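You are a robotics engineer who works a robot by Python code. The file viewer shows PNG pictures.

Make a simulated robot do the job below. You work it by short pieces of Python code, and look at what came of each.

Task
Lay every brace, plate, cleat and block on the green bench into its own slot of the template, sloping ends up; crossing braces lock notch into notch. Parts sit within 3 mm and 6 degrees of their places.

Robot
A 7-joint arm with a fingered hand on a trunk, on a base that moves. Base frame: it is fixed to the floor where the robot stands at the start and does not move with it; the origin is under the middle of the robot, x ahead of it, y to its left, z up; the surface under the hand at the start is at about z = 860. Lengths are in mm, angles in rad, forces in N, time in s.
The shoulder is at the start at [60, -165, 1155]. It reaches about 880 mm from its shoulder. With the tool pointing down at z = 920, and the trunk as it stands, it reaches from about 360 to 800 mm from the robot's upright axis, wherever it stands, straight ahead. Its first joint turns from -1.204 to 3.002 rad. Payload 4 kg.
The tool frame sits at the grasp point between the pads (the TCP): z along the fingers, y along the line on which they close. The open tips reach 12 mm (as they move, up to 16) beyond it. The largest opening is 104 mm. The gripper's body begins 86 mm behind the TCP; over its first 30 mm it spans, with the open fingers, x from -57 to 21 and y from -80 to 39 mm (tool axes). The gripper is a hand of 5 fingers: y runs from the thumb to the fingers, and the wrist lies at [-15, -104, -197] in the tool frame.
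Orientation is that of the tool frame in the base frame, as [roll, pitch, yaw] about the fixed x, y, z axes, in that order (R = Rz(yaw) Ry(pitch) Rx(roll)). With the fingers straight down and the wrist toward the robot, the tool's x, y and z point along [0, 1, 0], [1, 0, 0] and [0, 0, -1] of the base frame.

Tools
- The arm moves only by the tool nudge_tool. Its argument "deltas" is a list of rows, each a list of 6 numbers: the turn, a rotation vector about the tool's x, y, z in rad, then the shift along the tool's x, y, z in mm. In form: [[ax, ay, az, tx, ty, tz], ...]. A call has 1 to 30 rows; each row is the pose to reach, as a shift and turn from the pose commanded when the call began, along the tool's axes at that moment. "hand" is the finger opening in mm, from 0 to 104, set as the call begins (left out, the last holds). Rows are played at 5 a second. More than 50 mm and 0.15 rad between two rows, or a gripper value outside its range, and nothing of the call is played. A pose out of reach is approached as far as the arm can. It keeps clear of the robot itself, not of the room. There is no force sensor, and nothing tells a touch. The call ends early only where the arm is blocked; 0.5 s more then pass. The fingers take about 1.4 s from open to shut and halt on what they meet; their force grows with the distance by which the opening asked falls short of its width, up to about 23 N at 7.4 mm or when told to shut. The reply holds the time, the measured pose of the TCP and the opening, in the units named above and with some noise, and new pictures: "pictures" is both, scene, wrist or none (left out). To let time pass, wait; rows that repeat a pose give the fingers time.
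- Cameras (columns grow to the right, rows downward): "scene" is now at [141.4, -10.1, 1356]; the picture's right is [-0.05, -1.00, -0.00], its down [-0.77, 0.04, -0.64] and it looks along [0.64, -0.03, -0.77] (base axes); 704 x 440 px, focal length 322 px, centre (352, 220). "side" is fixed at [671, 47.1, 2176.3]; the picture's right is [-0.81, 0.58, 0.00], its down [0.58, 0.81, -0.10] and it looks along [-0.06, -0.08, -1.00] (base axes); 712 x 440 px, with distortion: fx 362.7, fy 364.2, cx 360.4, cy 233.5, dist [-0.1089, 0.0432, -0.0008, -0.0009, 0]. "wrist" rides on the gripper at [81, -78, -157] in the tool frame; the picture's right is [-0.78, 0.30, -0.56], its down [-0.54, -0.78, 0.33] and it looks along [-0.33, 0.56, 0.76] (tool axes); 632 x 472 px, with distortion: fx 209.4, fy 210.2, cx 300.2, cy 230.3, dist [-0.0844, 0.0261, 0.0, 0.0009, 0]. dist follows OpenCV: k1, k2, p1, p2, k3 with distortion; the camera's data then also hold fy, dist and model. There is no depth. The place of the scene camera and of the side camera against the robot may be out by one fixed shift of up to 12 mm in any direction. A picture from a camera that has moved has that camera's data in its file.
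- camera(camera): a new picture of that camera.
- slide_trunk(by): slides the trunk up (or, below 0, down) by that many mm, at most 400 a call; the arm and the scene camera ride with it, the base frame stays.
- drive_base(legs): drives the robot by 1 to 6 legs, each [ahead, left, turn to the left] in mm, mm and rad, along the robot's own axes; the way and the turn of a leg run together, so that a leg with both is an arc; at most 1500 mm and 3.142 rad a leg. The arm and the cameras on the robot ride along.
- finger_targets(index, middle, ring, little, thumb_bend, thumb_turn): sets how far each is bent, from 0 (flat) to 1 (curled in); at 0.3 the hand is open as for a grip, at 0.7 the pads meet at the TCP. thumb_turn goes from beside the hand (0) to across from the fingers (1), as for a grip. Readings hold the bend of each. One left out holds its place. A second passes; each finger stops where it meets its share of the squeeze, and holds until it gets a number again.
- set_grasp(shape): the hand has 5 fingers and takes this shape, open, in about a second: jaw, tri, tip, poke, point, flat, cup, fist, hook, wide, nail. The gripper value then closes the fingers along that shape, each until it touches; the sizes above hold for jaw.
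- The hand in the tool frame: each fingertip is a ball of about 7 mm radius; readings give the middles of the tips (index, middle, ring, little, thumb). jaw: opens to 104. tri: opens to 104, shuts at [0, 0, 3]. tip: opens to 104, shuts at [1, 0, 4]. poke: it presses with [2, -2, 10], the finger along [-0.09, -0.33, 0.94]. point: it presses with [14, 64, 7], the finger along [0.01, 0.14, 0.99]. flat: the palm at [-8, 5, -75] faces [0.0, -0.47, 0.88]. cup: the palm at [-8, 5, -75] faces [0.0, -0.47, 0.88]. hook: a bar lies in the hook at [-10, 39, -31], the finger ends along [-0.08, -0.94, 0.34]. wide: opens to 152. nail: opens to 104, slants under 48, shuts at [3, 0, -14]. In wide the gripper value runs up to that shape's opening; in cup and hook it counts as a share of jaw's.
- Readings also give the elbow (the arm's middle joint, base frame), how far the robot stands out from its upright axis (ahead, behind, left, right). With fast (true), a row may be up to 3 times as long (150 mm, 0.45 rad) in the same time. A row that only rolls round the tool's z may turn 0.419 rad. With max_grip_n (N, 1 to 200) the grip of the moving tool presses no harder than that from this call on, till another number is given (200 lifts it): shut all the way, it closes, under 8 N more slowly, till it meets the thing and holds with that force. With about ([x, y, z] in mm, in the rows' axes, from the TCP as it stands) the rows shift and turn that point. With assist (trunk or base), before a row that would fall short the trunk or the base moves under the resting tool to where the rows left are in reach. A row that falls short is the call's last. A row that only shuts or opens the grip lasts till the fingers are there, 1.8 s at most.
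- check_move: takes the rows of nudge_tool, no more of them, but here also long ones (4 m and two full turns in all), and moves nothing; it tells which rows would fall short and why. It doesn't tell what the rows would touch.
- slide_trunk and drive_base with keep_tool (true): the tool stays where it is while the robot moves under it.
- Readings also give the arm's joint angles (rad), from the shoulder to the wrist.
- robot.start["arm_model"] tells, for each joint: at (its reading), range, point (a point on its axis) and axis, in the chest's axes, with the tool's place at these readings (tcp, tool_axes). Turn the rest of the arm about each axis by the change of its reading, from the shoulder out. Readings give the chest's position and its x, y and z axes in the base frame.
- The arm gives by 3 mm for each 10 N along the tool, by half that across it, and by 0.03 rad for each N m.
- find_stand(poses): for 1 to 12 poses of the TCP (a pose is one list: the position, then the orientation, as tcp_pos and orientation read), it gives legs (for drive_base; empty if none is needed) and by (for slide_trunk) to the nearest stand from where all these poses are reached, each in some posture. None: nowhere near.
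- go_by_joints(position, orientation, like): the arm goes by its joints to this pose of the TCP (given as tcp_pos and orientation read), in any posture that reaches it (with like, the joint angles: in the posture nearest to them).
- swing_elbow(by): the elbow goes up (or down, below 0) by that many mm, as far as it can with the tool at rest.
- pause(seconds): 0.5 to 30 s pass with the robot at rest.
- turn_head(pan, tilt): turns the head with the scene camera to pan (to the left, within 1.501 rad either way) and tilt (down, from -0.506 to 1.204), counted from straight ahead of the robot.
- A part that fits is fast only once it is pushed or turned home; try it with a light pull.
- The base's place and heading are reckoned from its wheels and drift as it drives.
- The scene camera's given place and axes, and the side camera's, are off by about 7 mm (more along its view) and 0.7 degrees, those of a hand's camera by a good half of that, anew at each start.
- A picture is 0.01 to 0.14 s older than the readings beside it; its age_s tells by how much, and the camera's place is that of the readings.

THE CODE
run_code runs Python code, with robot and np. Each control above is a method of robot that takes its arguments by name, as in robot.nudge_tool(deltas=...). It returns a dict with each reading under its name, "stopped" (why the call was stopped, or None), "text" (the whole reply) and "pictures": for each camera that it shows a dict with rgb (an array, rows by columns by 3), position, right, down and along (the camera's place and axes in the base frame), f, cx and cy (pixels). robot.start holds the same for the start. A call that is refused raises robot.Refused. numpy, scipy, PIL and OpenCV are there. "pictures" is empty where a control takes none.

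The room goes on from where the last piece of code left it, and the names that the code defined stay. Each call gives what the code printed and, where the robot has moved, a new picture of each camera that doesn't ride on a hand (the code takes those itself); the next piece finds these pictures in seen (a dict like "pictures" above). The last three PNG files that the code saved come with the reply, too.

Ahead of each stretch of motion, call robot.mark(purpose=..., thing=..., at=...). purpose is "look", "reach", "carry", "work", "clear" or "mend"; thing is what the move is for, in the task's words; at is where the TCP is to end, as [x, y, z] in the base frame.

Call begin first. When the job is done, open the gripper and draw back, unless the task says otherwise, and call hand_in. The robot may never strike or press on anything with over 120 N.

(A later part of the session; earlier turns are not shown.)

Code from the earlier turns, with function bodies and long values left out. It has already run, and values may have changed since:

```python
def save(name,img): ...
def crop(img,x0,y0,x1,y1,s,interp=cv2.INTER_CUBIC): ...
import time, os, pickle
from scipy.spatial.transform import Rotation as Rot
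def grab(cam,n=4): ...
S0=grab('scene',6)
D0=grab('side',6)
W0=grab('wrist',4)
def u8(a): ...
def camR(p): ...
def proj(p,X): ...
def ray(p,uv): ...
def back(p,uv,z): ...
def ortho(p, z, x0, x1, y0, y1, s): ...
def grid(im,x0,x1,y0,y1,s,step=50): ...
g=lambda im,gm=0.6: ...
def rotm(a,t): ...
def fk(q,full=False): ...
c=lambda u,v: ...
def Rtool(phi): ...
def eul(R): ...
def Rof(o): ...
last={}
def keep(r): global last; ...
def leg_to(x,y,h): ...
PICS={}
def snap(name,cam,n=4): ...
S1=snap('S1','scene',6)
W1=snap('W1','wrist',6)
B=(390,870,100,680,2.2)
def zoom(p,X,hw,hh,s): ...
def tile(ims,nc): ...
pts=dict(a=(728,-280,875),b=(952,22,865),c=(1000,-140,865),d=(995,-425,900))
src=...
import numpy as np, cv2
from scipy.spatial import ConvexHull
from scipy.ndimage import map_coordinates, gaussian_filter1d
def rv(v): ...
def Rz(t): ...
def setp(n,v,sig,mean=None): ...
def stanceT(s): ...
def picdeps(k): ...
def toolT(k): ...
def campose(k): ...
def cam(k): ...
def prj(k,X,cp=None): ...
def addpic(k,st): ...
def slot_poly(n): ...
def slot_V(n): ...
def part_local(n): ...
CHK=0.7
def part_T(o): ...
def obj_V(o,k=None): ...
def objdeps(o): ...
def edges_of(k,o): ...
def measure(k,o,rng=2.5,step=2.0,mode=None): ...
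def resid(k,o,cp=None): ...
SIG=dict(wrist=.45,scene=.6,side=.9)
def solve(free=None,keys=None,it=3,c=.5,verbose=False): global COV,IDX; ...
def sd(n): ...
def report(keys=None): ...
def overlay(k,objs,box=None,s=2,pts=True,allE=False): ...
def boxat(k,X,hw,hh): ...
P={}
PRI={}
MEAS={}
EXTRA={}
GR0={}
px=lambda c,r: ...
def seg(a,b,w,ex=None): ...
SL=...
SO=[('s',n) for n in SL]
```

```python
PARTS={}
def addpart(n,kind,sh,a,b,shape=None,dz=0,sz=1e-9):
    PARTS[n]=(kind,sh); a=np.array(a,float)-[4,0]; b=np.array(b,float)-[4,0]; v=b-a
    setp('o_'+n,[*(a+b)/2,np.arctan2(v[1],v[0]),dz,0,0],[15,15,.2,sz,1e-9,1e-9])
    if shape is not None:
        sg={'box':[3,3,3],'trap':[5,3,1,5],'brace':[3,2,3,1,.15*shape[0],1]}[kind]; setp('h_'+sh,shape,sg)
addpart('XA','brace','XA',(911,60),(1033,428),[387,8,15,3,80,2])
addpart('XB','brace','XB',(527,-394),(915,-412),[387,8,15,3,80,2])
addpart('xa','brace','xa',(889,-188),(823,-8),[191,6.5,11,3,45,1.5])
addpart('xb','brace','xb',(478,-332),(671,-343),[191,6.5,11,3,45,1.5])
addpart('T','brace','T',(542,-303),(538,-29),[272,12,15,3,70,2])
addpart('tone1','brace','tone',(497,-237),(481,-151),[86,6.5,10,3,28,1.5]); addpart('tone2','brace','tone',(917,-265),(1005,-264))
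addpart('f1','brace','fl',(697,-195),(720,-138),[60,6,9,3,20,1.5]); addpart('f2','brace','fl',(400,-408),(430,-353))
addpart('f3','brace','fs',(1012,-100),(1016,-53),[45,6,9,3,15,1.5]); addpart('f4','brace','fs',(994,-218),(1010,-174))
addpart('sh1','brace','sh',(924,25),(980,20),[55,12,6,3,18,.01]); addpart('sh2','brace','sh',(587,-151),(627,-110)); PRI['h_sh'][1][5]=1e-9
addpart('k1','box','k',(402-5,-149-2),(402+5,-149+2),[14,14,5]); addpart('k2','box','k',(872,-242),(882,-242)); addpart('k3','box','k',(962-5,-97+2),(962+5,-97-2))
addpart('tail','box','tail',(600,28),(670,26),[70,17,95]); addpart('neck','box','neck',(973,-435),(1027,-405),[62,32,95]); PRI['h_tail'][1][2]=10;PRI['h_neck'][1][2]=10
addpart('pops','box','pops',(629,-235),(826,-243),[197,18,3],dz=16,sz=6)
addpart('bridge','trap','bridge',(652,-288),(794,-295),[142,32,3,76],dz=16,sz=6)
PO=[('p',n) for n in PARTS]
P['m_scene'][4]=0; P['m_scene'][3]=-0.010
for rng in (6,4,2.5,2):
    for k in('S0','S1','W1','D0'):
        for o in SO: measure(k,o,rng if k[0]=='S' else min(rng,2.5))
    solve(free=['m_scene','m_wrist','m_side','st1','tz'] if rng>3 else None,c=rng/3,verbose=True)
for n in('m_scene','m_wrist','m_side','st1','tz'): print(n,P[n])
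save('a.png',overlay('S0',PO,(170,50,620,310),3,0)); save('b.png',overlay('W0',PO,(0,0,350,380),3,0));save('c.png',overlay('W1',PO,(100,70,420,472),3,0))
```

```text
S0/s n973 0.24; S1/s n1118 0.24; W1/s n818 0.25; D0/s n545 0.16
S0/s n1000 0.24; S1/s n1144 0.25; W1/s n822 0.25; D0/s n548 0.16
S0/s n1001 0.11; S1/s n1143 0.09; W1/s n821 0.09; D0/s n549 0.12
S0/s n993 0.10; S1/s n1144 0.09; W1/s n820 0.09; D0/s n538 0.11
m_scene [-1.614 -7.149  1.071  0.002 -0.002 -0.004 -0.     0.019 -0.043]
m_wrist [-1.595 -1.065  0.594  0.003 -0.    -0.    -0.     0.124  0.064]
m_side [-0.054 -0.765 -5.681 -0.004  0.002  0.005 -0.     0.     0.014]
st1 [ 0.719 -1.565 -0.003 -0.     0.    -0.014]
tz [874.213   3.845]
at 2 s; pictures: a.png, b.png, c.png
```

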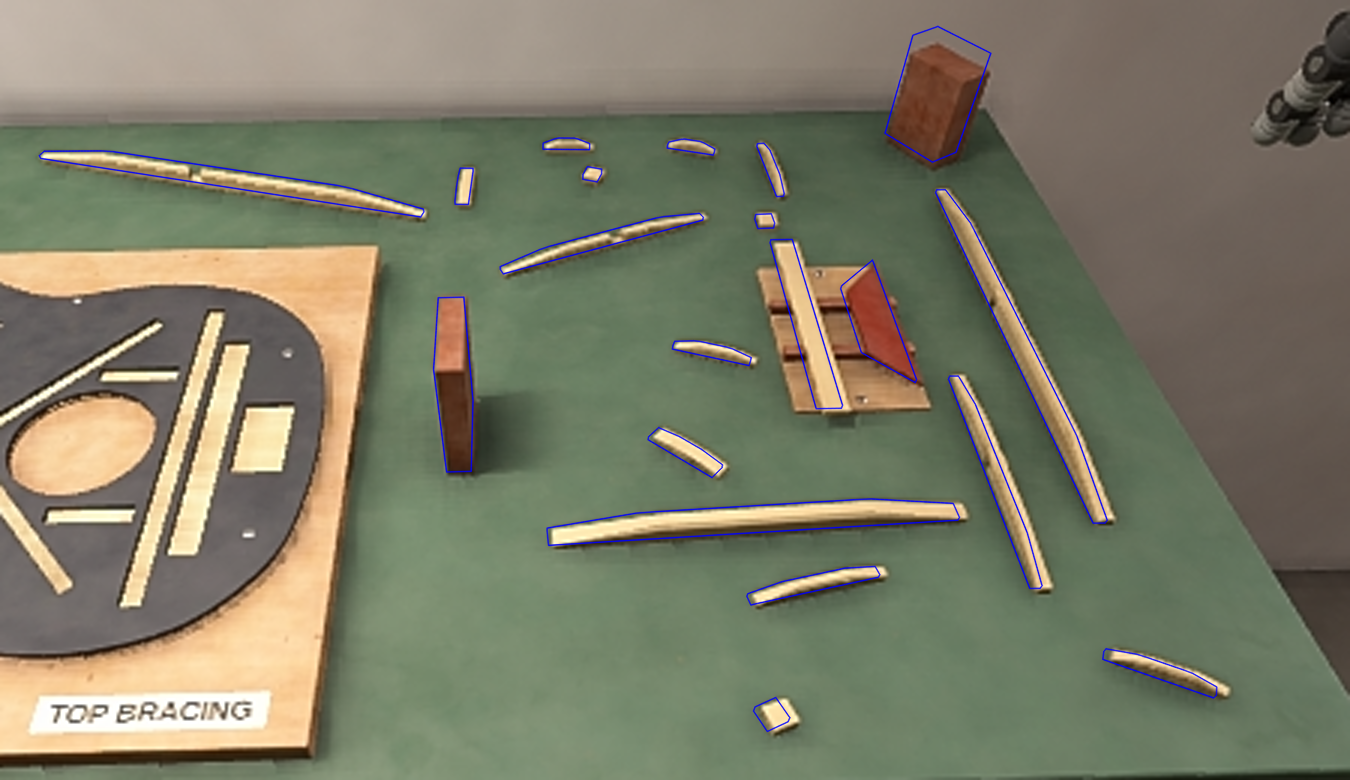

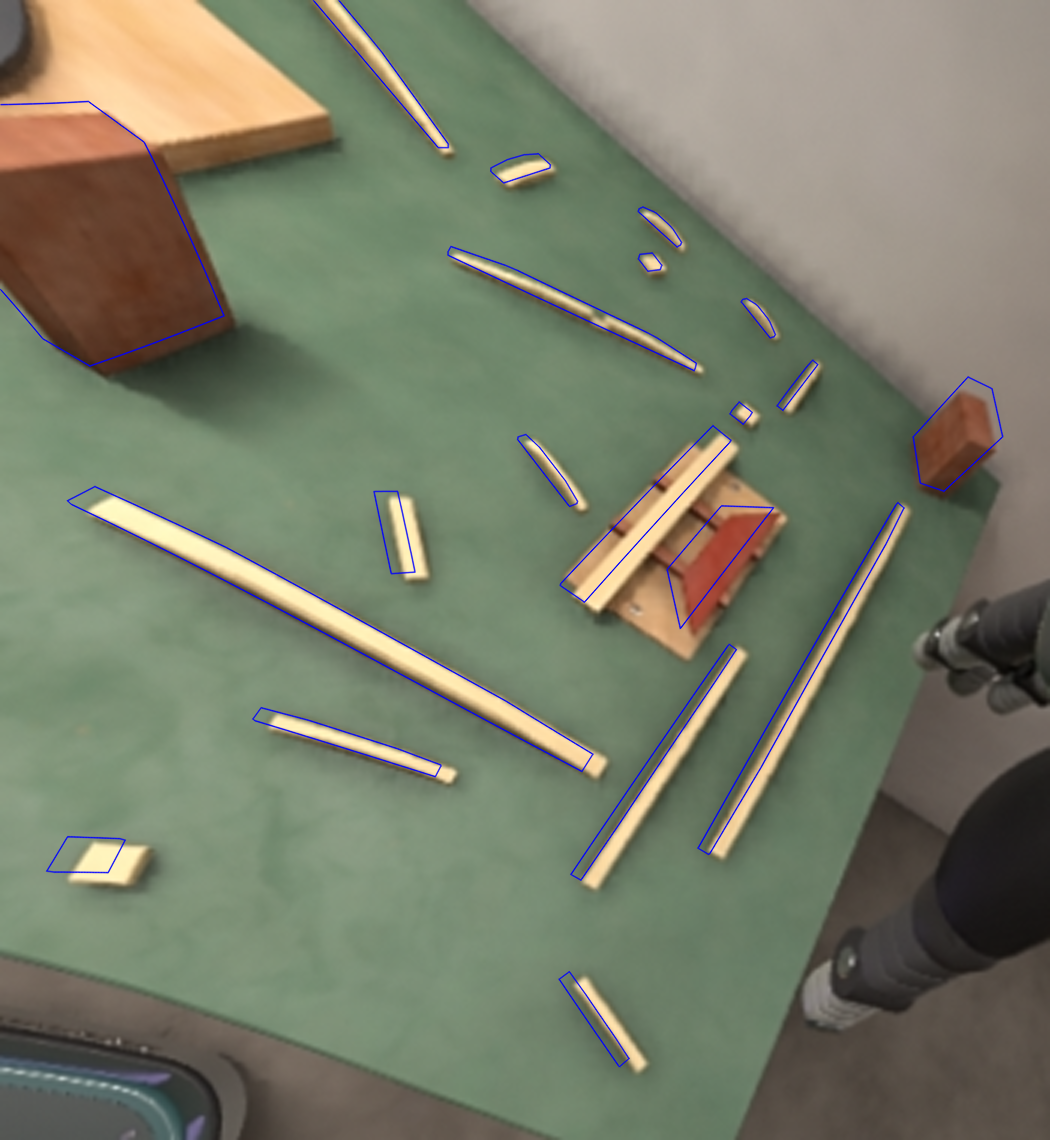

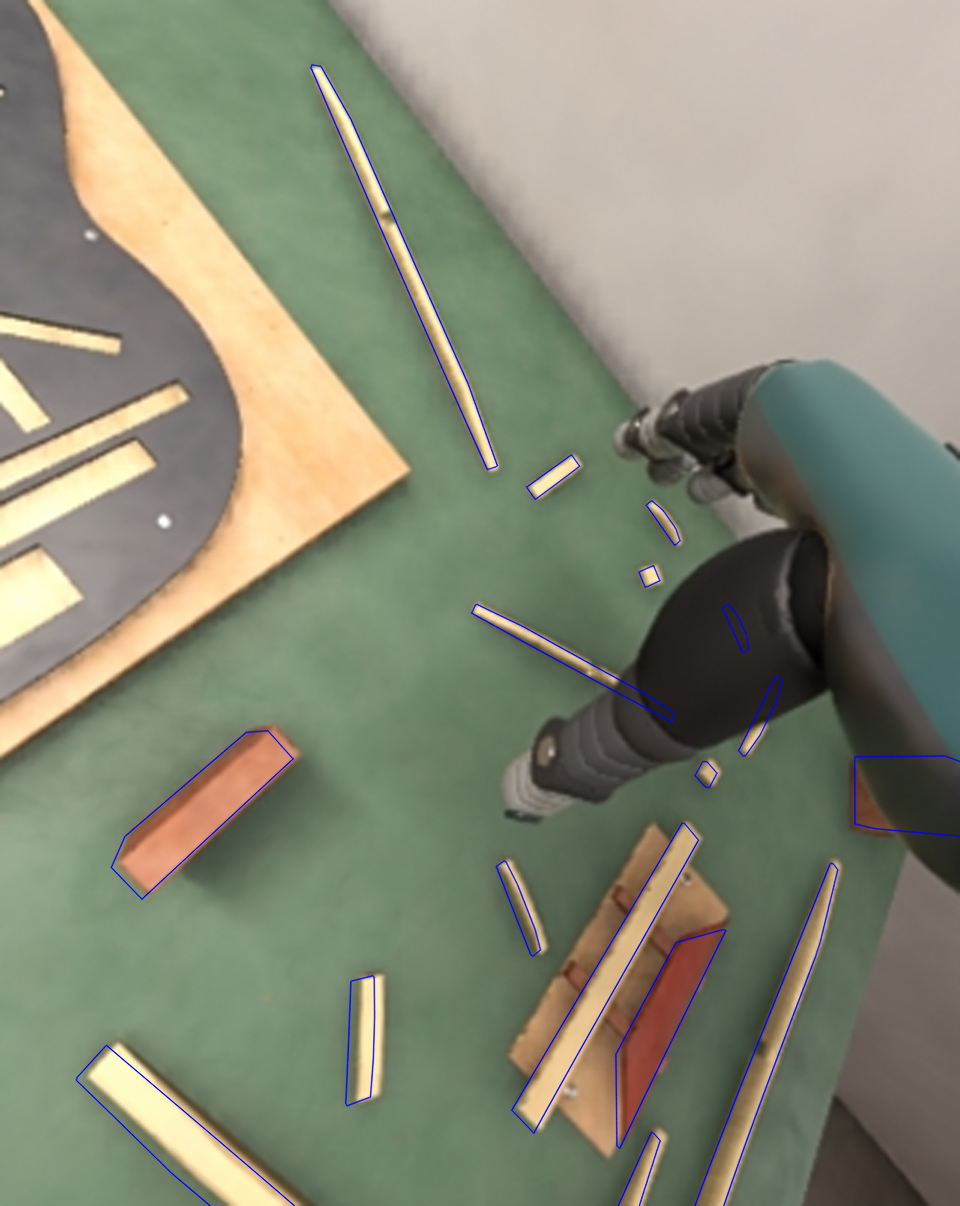

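```python
P['h_neck'][2]=82; P['h_tail'][2]=92
PG=[o for o in PO if o[1] not in('pops','bridge')]
t0=time.time()
for ks,rng in ((('S0','S1','D0'),3),(('S0','S1','D0','W1'),3),(('S0','S1','D0','W1','W0'),5),(('S0','S1','D0','W1','W0'),3),(('S0','S1','D0','W1','W0'),2),(('S0','S1','D0','W1','W0'),1.5)):
    for k in ks:
        for o in PG: measure(k,o,rng if k=='W0' else min(rng,3))
    solve(free=['o_'+n for n in PARTS] if len(ks)==3 else None,c=max(.4,rng/4),it=2)
report(); print(time.time()-t0)
def show(pre):
    for n in P:
        if n.startswith(pre) and n in IDX: print(n,P[n].round(3),'+-',sd(n).round(2))
show(('m_','st1','tz','bz','b_','h_','s_','o_'))
save('a.png',overlay('S0',PO,(170,50,620,310),3,0)); save('b.png',overlay('W0',PO,(0,0,350,380),3,0))
```

```text
S0/s n993 0.10; S1/s n1144 0.10; W1/s n820 0.09; D0/s n538 0.11; S0/p n726 0.16; S1/p n600 0.16; D0/p n527 0.19; W1/p n572 0.15; W0/p n840 0.16
21.50140905380249
st1 [ 1.116 -4.763 -0.005 -0.002 -0.001  0.597] +- [1.53 1.37 0.   0.   0.   0.61]
m_wrist [-3.689 -3.074 -0.449  0.002  0.002 -0.003 -0.001  0.366  0.035] +- [2.1  1.94 2.34 0.   0.   0.   0.   0.33 0.27]
m_scene [-3.221 -8.274 -0.084  0.002 -0.002 -0.005  0.002  0.286  0.316] +- [2.24 1.97 2.61 0.   0.   0.   0.   0.35 0.41]
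m_side [ 0.063  2.52  -2.414 -0.006  0.001  0.004 -0.    -0.024 -0.019] +- [4.67 4.02 4.24 0.   0.   0.   0.   0.49 0.49]
b_wrist [ 0.004 -0.01 ] +- [0.06 0.05]
b_scene [0.084 0.049] +- [0.04 0.05]
b_side [ 0.012 -0.067] +- [0.04 0.05]
s_X1 [650.257 387.272  -2.46  389.925   9.206] +- [1.86 1.79 0.   1.41 0.16]
s_X2 [605.112 388.649   2.392 389.603  11.588] +- [1.83 1.78 0.   1.24 0.24]
s_x1 [639.567 544.984  -2.685 195.742   7.738] +- [2.25 2.04 0.   1.85 0.27]
s_x2 [625.966 545.768   2.62  195.523  10.201] +- [2.21 2.04 0.   1.64 0.37]
s_T [621.82  219.854   3.108 276.156  13.557] +- [1.67 1.61 0.   1.   0.19]
s_pops [620.954 196.898   3.108 200.082  19.635] +- [1.64 1.6  0.   0.75 0.19]
s_neck [619.901 161.987   3.105  64.371  34.506] +- [1.62 1.59 0.01 0.3  0.25]
s_tail [635.187 613.471   3.107  72.729  18.519] +- [2.3  2.13 0.01 1.02 0.46]
s_shF [689.078 260.577  -1.609  56.368  12.772] +- [1.69 1.68 0.01 0.57 0.27]
s_shN [557.465 264.753  -1.609  56.239  12.581] +- [1.68 1.71 0.01 0.95 0.39]
s_toneF [747.565 538.922  -2.968  88.804   8.645] +- [2.29 2.05 0.01 1.77 0.31]
s_toneN [518.371 546.562   2.9    87.448   8.642] +- [2.22 2.04 0.01 1.48 0.36]
s_fsF [778.418 447.498  -0.889  46.836   8.387] +- [2.   1.95 0.01 0.78 0.43]
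s_flF [734.576 401.893  -0.89   62.973   7.886] +- [1.9  1.85 0.01 0.75 0.34]
s_fsN [481.1   457.617  -2.321  46.475   7.553] +- [2.   1.96 0.01 1.29 0.32]
s_flN [521.69  409.086  -2.319  62.441   7.731] +- [1.93 1.89 0.01 1.5  0.31]
s_bridge [629.449 433.096   3.11  149.158  32.601  74.804] +- [1.92 1.83 0.   1.32 0.35 1.35]
s_c1 [634.255 581.604  -2.375  16.14   16.745] +- [2.22 2.11 0.07 1.02 0.88]
s_c2 [631.673 502.002  -2.394  16.342  16.439] +- [2.07 1.98 0.07 1.02 0.9 ]
s_c3 [630.416 470.176  -2.388  16.387  16.641] +- [2.01 1.93 0.07 0.99 0.9 ]
tz [878.346   3.794] +- [2.25 0.18]
bz [859.838] +- [2.24]
o_XA [967.266 244.027   1.252   0.      0.      0.   ] +- [1.99 2.2  0.   0.   0.   0.  ]
h_XA [388.181   8.787  14.047   3.667  73.523   1.456] +- [1.94 0.45 0.56 0.58 5.31 0.71]
o_XB [ 719.757 -404.702   -0.041    0.       0.       0.   ] +- [2.46 2.13 0.   0.   0.   0.  ]
h_XB [388.555  10.797  14.404   3.86   73.649   1.986] +- [1.68 0.31 0.59 0.62 7.27 0.82]
o_xa [ 854.015 -100.789    1.926    0.       0.       0.   ] +- [2.01 2.42 0.   0.   0.   0.  ]
h_xa [191.734   5.403  11.317   3.795  61.642   1.358] +- [2.72 0.41 0.69 0.54 7.   0.85]
o_xb [ 571.41  -340.509   -0.05     0.       0.       0.   ] +- [2.24 1.96 0.   0.   0.   0.  ]
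h_xb [194.046   9.486  10.581   3.389  67.215   1.294] +- [ 1.16  0.26  1.08  0.52 12.47  0.92]
o_T [ 537.423 -168.955    1.588    0.       0.       0.   ] +- [1.85 1.75 0.   0.   0.   0.  ]
h_T [275.132  11.318  14.627   4.471  80.104   1.697] +- [0.95 0.19 0.95 0.42 8.05 0.91]
o_tone1 [ 486.345 -196.459    1.756    0.       0.       0.   ] +- [1.91 1.81 0.   0.   0.   0.  ]
h_tone [87.785  6.376 11.594  3.922 27.701  1.744] +- [0.81 0.26 0.93 0.67 4.93 0.89]
o_tone2 [ 960.835 -264.935    0.042    0.       0.       0.   ] +- [2.75 2.22 0.01 0.   0.   0.  ]
o_f1 [ 706.261 -168.821    1.205    0.       0.       0.   ] +- [1.89 1.81 0.01 0.   0.   0.  ]
h_fl [61.906  6.248  9.241  3.454 21.336  1.558] +- [0.75 0.26 0.78 0.59 4.   0.85]
o_f2 [ 411.736 -385.226    1.086    0.       0.       0.   ] +- [2.33 2.15 0.01 0.   0.   0.  ]
o_f3 [1010.23   -77.437    1.501    0.       0.       0.   ] +- [2.17 2.43 0.03 0.   0.   0.  ]
h_fs [45.995  6.632  9.742  3.223 11.068  1.44 ] +- [2.69 1.04 0.87 0.96 4.26 0.96]
o_f4 [ 999.918 -195.557    1.201    0.       0.       0.   ] +- [2.37 2.52 0.04 0.   0.   0.  ]
o_sh1 [949.901  21.983  -0.092   0.      0.      0.   ] +- [2.05 1.97 0.02 0.   0.   0.  ]
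h_sh [55.739 11.976  5.795  3.852 18.454  0.01 ] +- [0.53 0.26 0.49 0.49 5.4  0.  ]
o_sh2 [ 604.995 -133.287    0.794    0.       0.       0.   ] +- [1.81 1.69 0.01 0.   0.   0.  ]
o_k1 [ 398.191 -152.217    0.309    0.       0.       0.   ] +- [1.9  1.81 0.02 0.   0.   0.  ]
h_k [15.953 16.105  6.18 ] +- [0.3  0.32 0.54]
o_k2 [ 875.987 -243.217   -0.046    0.       0.       0.   ] +- [2.22 2.08 0.09 0.   0.   0.  ]
o_k3 [958.452 -97.137  -0.468   0.      0.      0.   ] +- [2.11 2.09 0.09 0.   0.   0.  ]
o_tail [632.276  27.246  -0.036   0.      0.      0.   ] +- [1.63 1.59 0.   0.   0.   0.  ]
h_tail [70.586 17.827 96.7  ] +- [0.29 0.2  0.51]
o_neck [ 987.96  -418.282    0.514    0.       0.       0.   ] +- [2.69 2.5  0.02 0.   0.   0.  ]
h_neck [62.896 34.426 83.88 ] +- [0.9  1.03 3.29]
at 2 s; pictures: a.png, b.png
```

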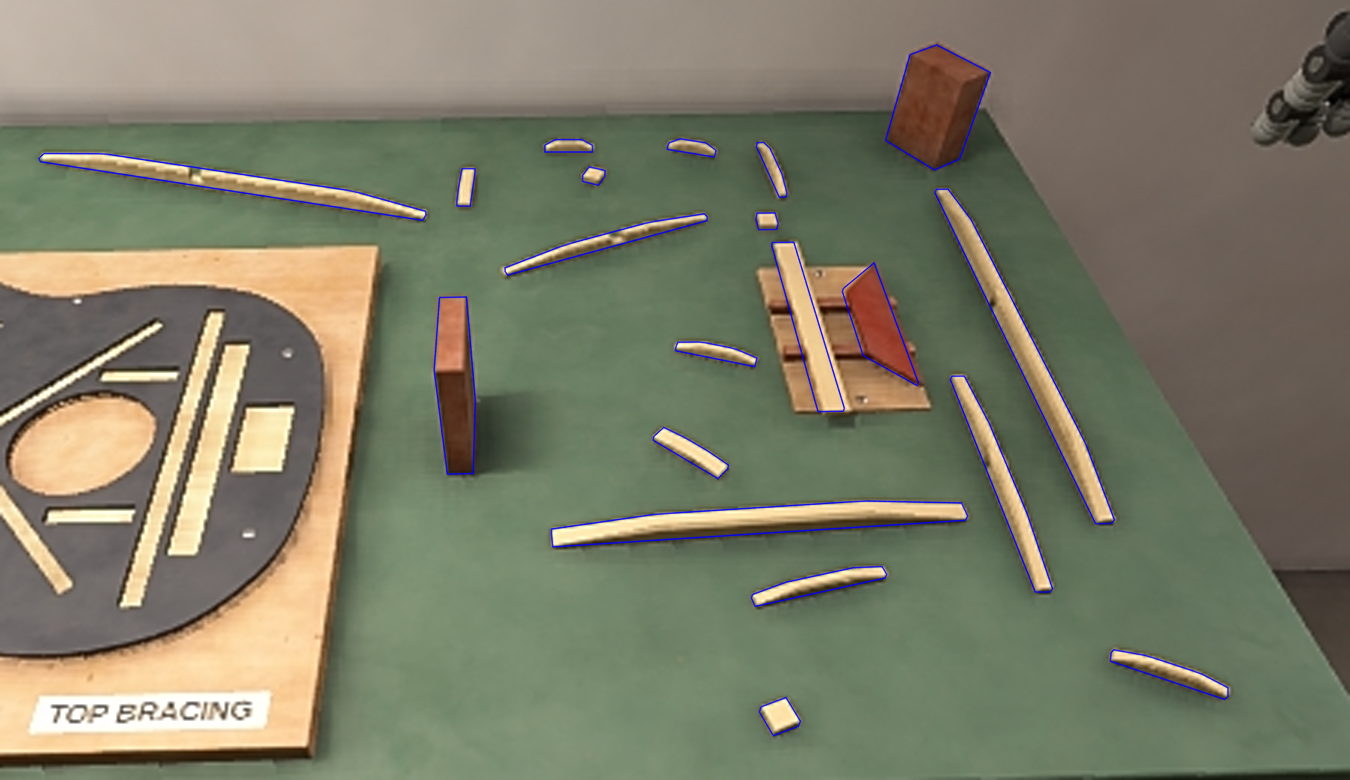

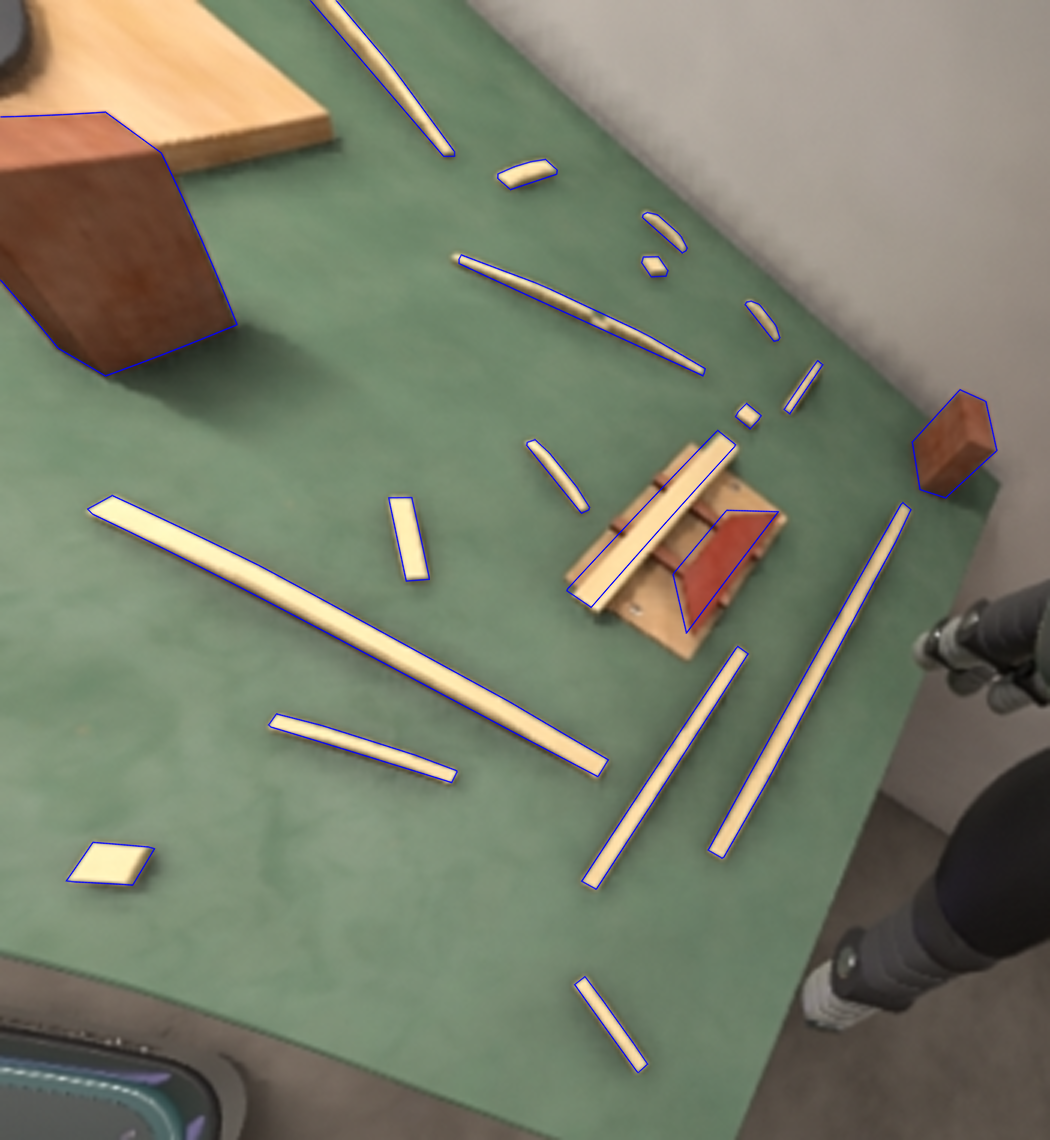

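```python
from scipy.spatial.transform import Slerp
ST=1
def cur():
    Rs,ts=stanceT(ST); return Rs@np.array(last['tcp_pos'])+ts, Rs@Rof(last['orientation'])
def phi_of(R): return np.arctan2(R[1,1],R[0,1])
def mkrows(wps,start=None,vmax=40,wmax=.12,rad=40,ease=True,nmin=1,vend=None):
    # wps: list of (pos,R); corners are rounded; returns rows relative to start
    p0,R0=start or cur(); ps=[np.array(p0,float)]+[np.array(w[0],float) for w in wps]; Rs=[R0]+[w[1] for w in wps]
    k=vmax/wmax; Lg=[max(np.linalg.norm(ps[i+1]-ps[i]),k*np.linalg.norm(Rot.from_matrix(Rs[i].T@Rs[i+1]).as_rotvec()),1e-6) for i in range(len(wps))]
    S=np.r_[0,np.cumsum(Lg)]; ss=np.linspace(0,S[-1],600)
    pp=np.array([np.interp(ss,S,np.array(ps)[:,j]) for j in range(3)]).T; qq=Slerp(S,Rot.from_matrix(Rs))(ss).as_quat()
    for i in range(1,600):
        if qq[i]@qq[i-1]<0: qq[i]*=-1
    if len(wps)>1 and rad>0:
        h=int(min(rad,Lg[0]*.7,Lg[-1]*.7)/S[-1]*600)
        if h>0:
            sm=lambda A:np.array([np.convolve(np.r_[2*A[0,j]-A[h:0:-1,j],A[:,j],2*A[-1,j]-A[-2:-h-2:-1,j]],np.ones(2*h+1)/(2*h+1),'valid') for j in range(A.shape[1])]).T
            pp=sm(pp); qq=sm(qq)
    n=max(nmin,int(np.ceil(S[-1]/vmax*(1.35 if ease else 1))))
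    t=np.arange(1,n+1)/n
    if ease:
        tt=np.linspace(0,1,201); v=np.minimum(1,np.minimum(.25+tt/.25*.75,.12+(1-tt)/.35*.88)); cs=np.r_[0,np.cumsum((v[1:]+v[:-1])/2)]; t=np.interp(t,tt,cs/cs[-1])
    idx=t*599; pp=np.array([np.interp(idx,np.arange(600),pp[:,j]) for j in range(3)]).T; qq=np.array([np.interp(idx,np.arange(600),qq[:,j]) for j in range(4)]).T
    return [[*Rot.from_matrix(R0.T@Rq).as_rotvec(),*(R0.T@(p-p0))] for p,Rq in zip(pp,Rot.from_quat(qq).as_matrix())]
def play(rows,**kw):
    rows=np.array(rows,float); 
    while len(rows):
        a=rows[:30]; r=keep(robot.nudge_tool(deltas=a.tolist(),**kw)); rows=rows[30:]; kw.pop('hand',None)
        if r['stopped']: break
        if len(rows):
            Ra=rv(a[-1,:3]); rows=np.array([[*Rot.from_matrix(Ra.T@rv(q[:3])).as_rotvec(),*(Ra.T@(q[3:]-a[-1,3:]))] for q in rows])
    return r
def chk(rows):
    rows=np.array(rows); 
    if len(rows)>30: rows=rows[np.linspace(0,len(rows)-1,30).astype(int)]
    return robot.check_move(deltas=rows.tolist())['text']
def stat():
    p,R=cur(); print('t',last['time'],'tcp',p.round(1),'phi %.2f'%np.degrees(phi_of(R)),'zaxis',R[:2,2].round(4),'open',last['opening'],'q',np.round(last['joint angles'],2),'elbow',last['elbow']); print('  tips',last['fingertips'])
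o=P['o_sh2']; phi=o[2]-np.pi/2
robot.mark(purpose='reach',thing='near sound-hole brace',at=[o[0],o[1],865])
r=keep(robot.set_grasp(shape='nail')); stat(); print(last['bend'])
rows=mkrows([([o[0],o[1],1000],Rtool(phi))]); print(len(rows),chk(rows))
W2=snap('W2','wrist'); S2=snap('S2','scene')
save('a.png',crop(u8(W2['rgb']),200,130,500,400,4)); save('b.png',crop(u8(S2['rgb']),540,0,704,170,6))
```

```text
t 3.3 tcp [ 736.5    6.1 1127.1] phi 19.92 zaxis [ 0.001 -0.001] open 103.1 q [-0.04  1.93  0.27  1.83  1.75 -1.09  0.38] elbow [381.4, -221.2, 1277.8]
  tips [[1.4, 58.2, 3.1], [-8.7, -3.7, -43.1], [-24.9, -8.8, -50.6], [-36.5, -7.5, -56.0], [0.7, -58.9, 1.9]]
[0.31, 0.9, 0.92, 0.92, 0.3, 0.97]
13 every row is in reach
fingertips at the last pose, as now bent (base frame): [[646.0, -168.0, 996.0], [595.0, -132.0, 1042.0], [581.0, -141.0, 1050.0], [572.0, -149.0, 1056.0], [561.0, -87.0, 998.0]]
at 3 s; pictures: scene, side, a.png, b.png
```

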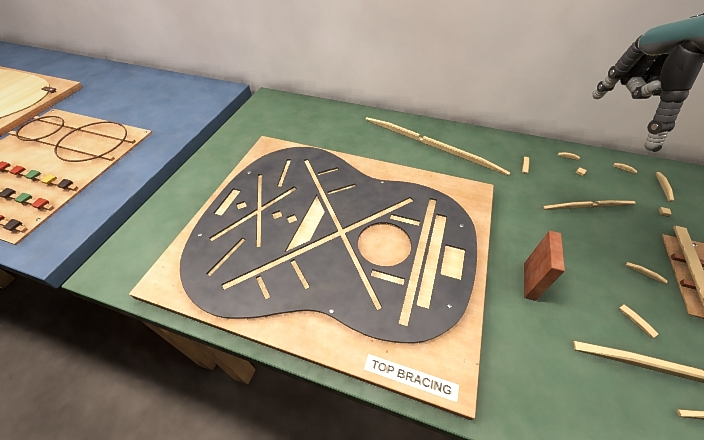

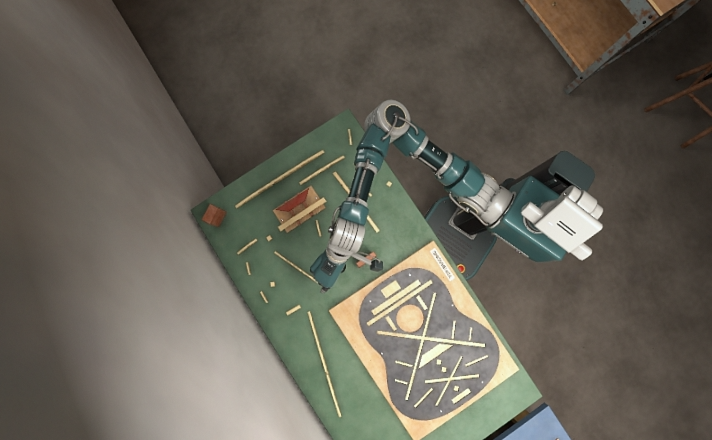

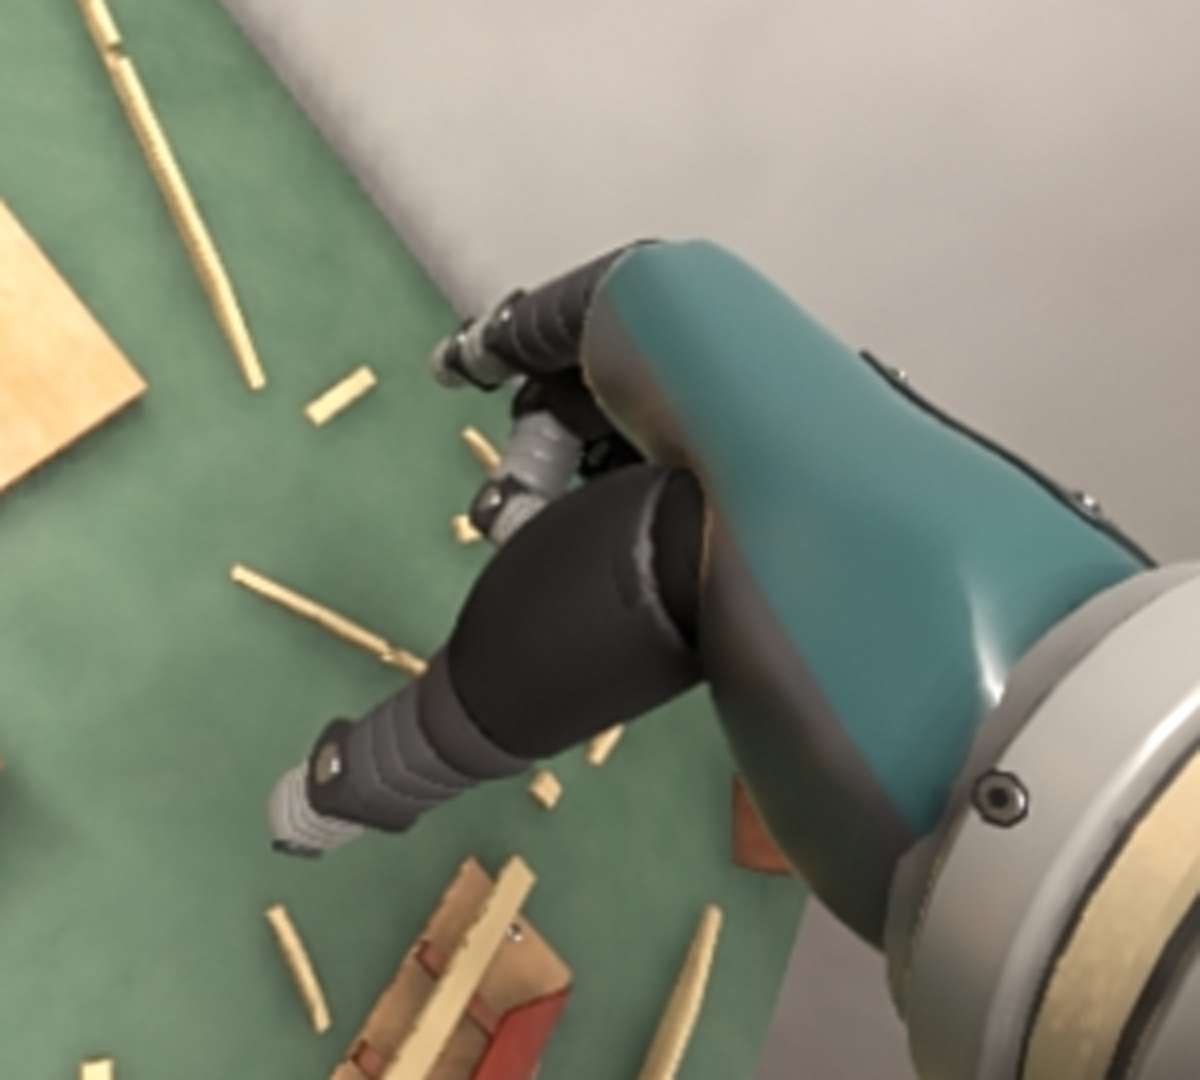

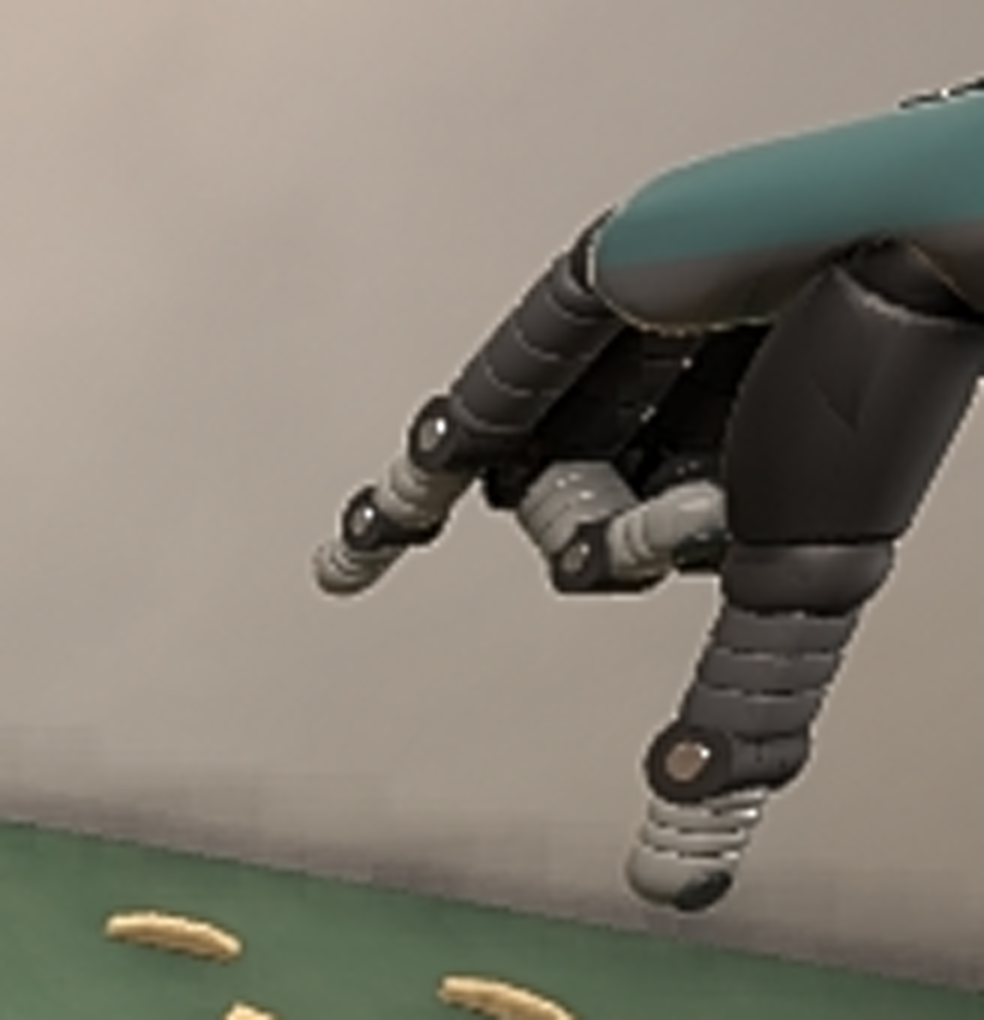

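```python
addpic('W2',1); addpic('S2',1)
robot.mark(purpose='look',thing='parts and template',at=list(cur()[0]))
keep(robot.turn_head(pan=-0.55,tilt=1.02)); snap('S3','scene'); addpic('S3',1)
robot.mark(purpose='reach',thing='near sound-hole brace',at=[o[0],o[1],855])
rows=mkrows([([o[0]+10,o[1],1000],Rtool(phi+.1)),([o[0],o[1],905],Rtool(phi))],rad=60); print(len(rows))
play(rows,hand=22); stat(); print(last['bend'],last['chest position'])
snap('W3','wrist'); addpic('W3',1); snap('S4','scene'); addpic('S4',1)
save('a.png',overlay('W3',PO+SO,None,2,0)); save('b.png',crop(u8(PICS['W3']['rgb']),250,200,400,330,8)); save('c.png',overlay('S3',PO+SO,None,2,0))
```

```text
15
t 8.8 tcp [ 603.4 -133.8  905.3] phi -44.31 zaxis [-0.003  0.004] open 21.5 q [ 0.59  1.98 -1.02  2.33  0.86 -1.18  1.9 ] elbow [308.7, -250.9, 1256.8]
  tips [[2.1, 18.4, -14.6], [-9.1, -3.9, -47.0], [-24.8, -7.5, -55.6], [-35.8, -8.7, -61.0], [1.7, -19.4, -14.9]]
[0.72, 0.93, 0.95, 0.96, 0.5, 1.0] [141.8, 197.0, 1154.5]
at 9 s; pictures: scene, side, a.png, b.png, c.png
```

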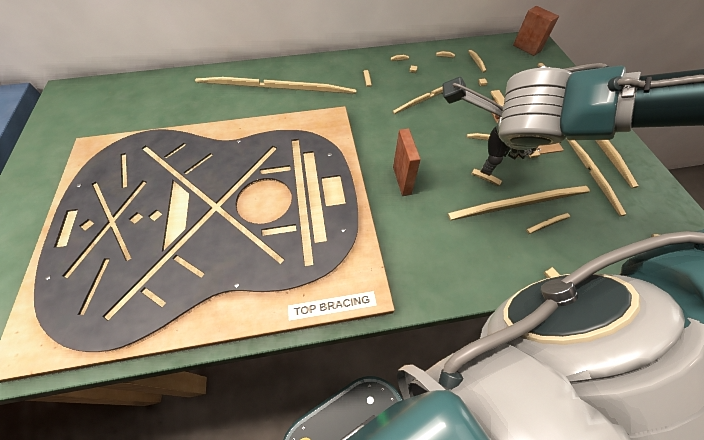

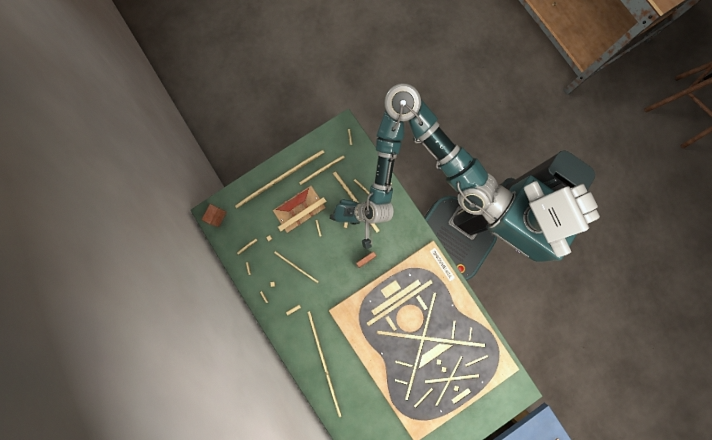

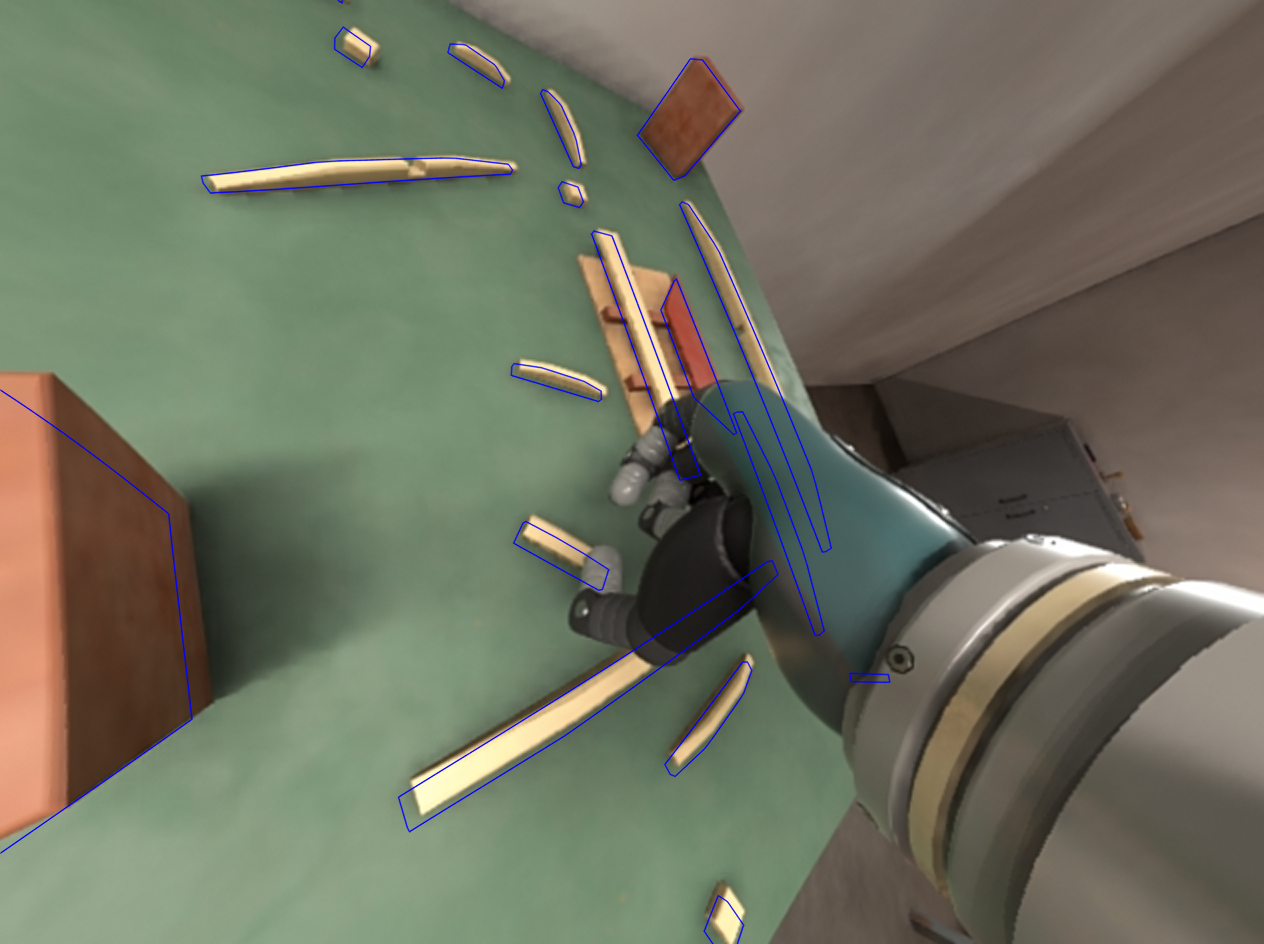

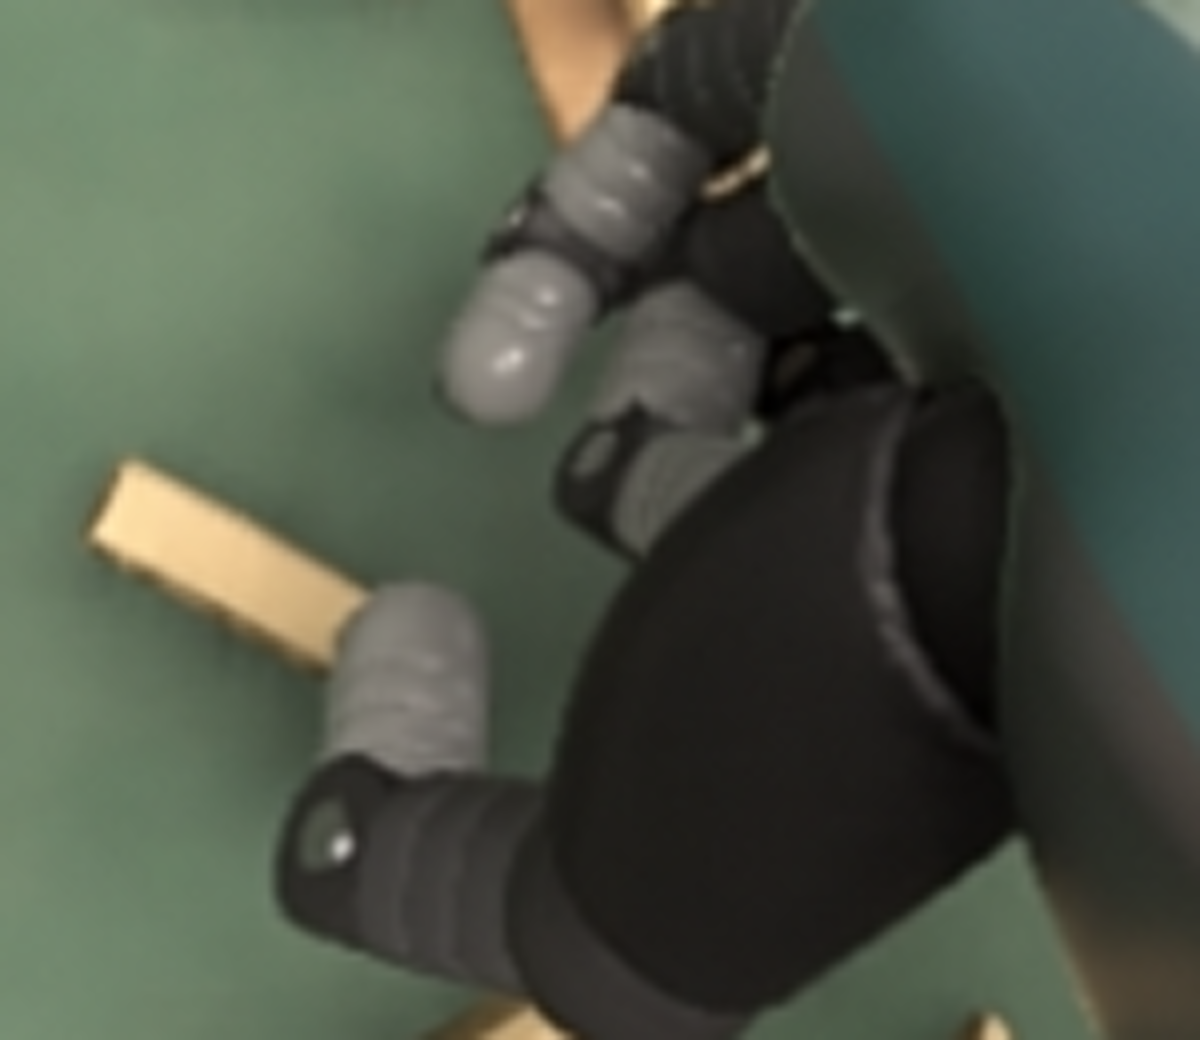

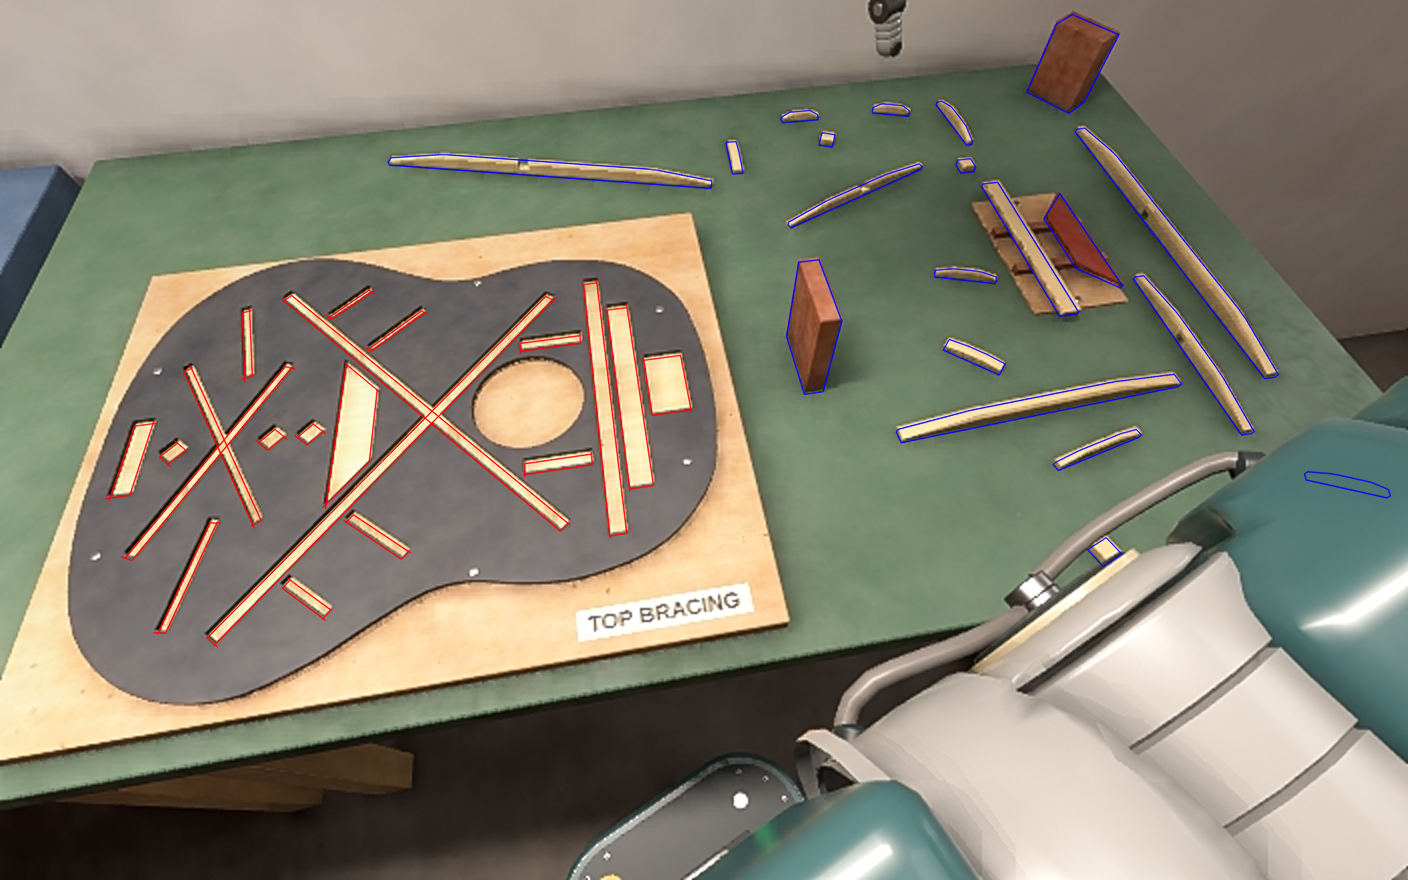

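```python
def localize(k,objs,rngs=(7,5,3,2),loose=True):
    sg=PRI['p_'+k][1].copy()
    if loose: PRI['p_'+k][1][:]=[4,4,4,.015,.015,.015]
    for rng in rngs:
        for o in objs: measure(k,o,rng)
        solve(free=['p_'+k],keys=[(k,o) for o in objs],c=max(.4,rng/4),it=3)
    s_=sd('p_'+k); PRI['p_'+k][1][:]=sg
    return P['p_'+k].copy(),s_
for k in('W2','W3','S3','S4'):
    print(k,*localize(k,PG+SO)); report([q for q in MEAS if q[0]==k])
def toolcam(k):
    # camera pose in tool frame
    R,pos=campose(k); Rt,pt=toolT(k); return R@Rt, Rt.T@(pos-pt)
def tipdraw(k,box,s):
    im=overlay(k,[],box,s); Rt,pt=toolT(k); R,pos=campose(k)
    for t in PICS[k]['read']['fingertips']:
        c=Rt@t+pt; a=c-pos; a/=np.linalg.norm(a); b=np.cross(a,[0,.1,1]); b/=np.linalg.norm(b); e=np.cross(a,b); an=np.linspace(0,6.3,40)[:,None]
        uv=prj(k,c+7*(np.cos(an)*b+np.sin(an)*e)); cv2.polylines(im,[np.round(((uv-box[:2]+.5)*s-.5)*16).astype(np.int32)],False,(255,255,0),1,cv2.LINE_AA,4)
    return im
save('a.png',tile([tipdraw(k,(255,195,355,355),5) for k in('W1','W2','W3')],3))
```

```text
W2 [-0.1   -0.438  0.221 -0.001 -0.     0.   ] [0.139 0.072 0.053 0.    0.    0.   ]
W2/p n569 0.19; W2/s n745 0.10
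W3 [-2.344  5.43   0.451  0.     0.004  0.001] [0.036 0.025 0.051 0.    0.    0.   ]
W3/p n701 0.37
S3 [-2.48   0.297  0.141  0.001  0.     0.   ] [0.147 0.163 0.128 0.    0.    0.   ]
S3/p n789 0.17; S3/s n1249 0.11
S4 [-2.261  0.342  0.129  0.001  0.     0.   ] [0.151 0.178 0.131 0.    0.    0.   ]
S4/p n674 0.19; S4/s n1244 0.11
at 9 s; pictures: a.png
```

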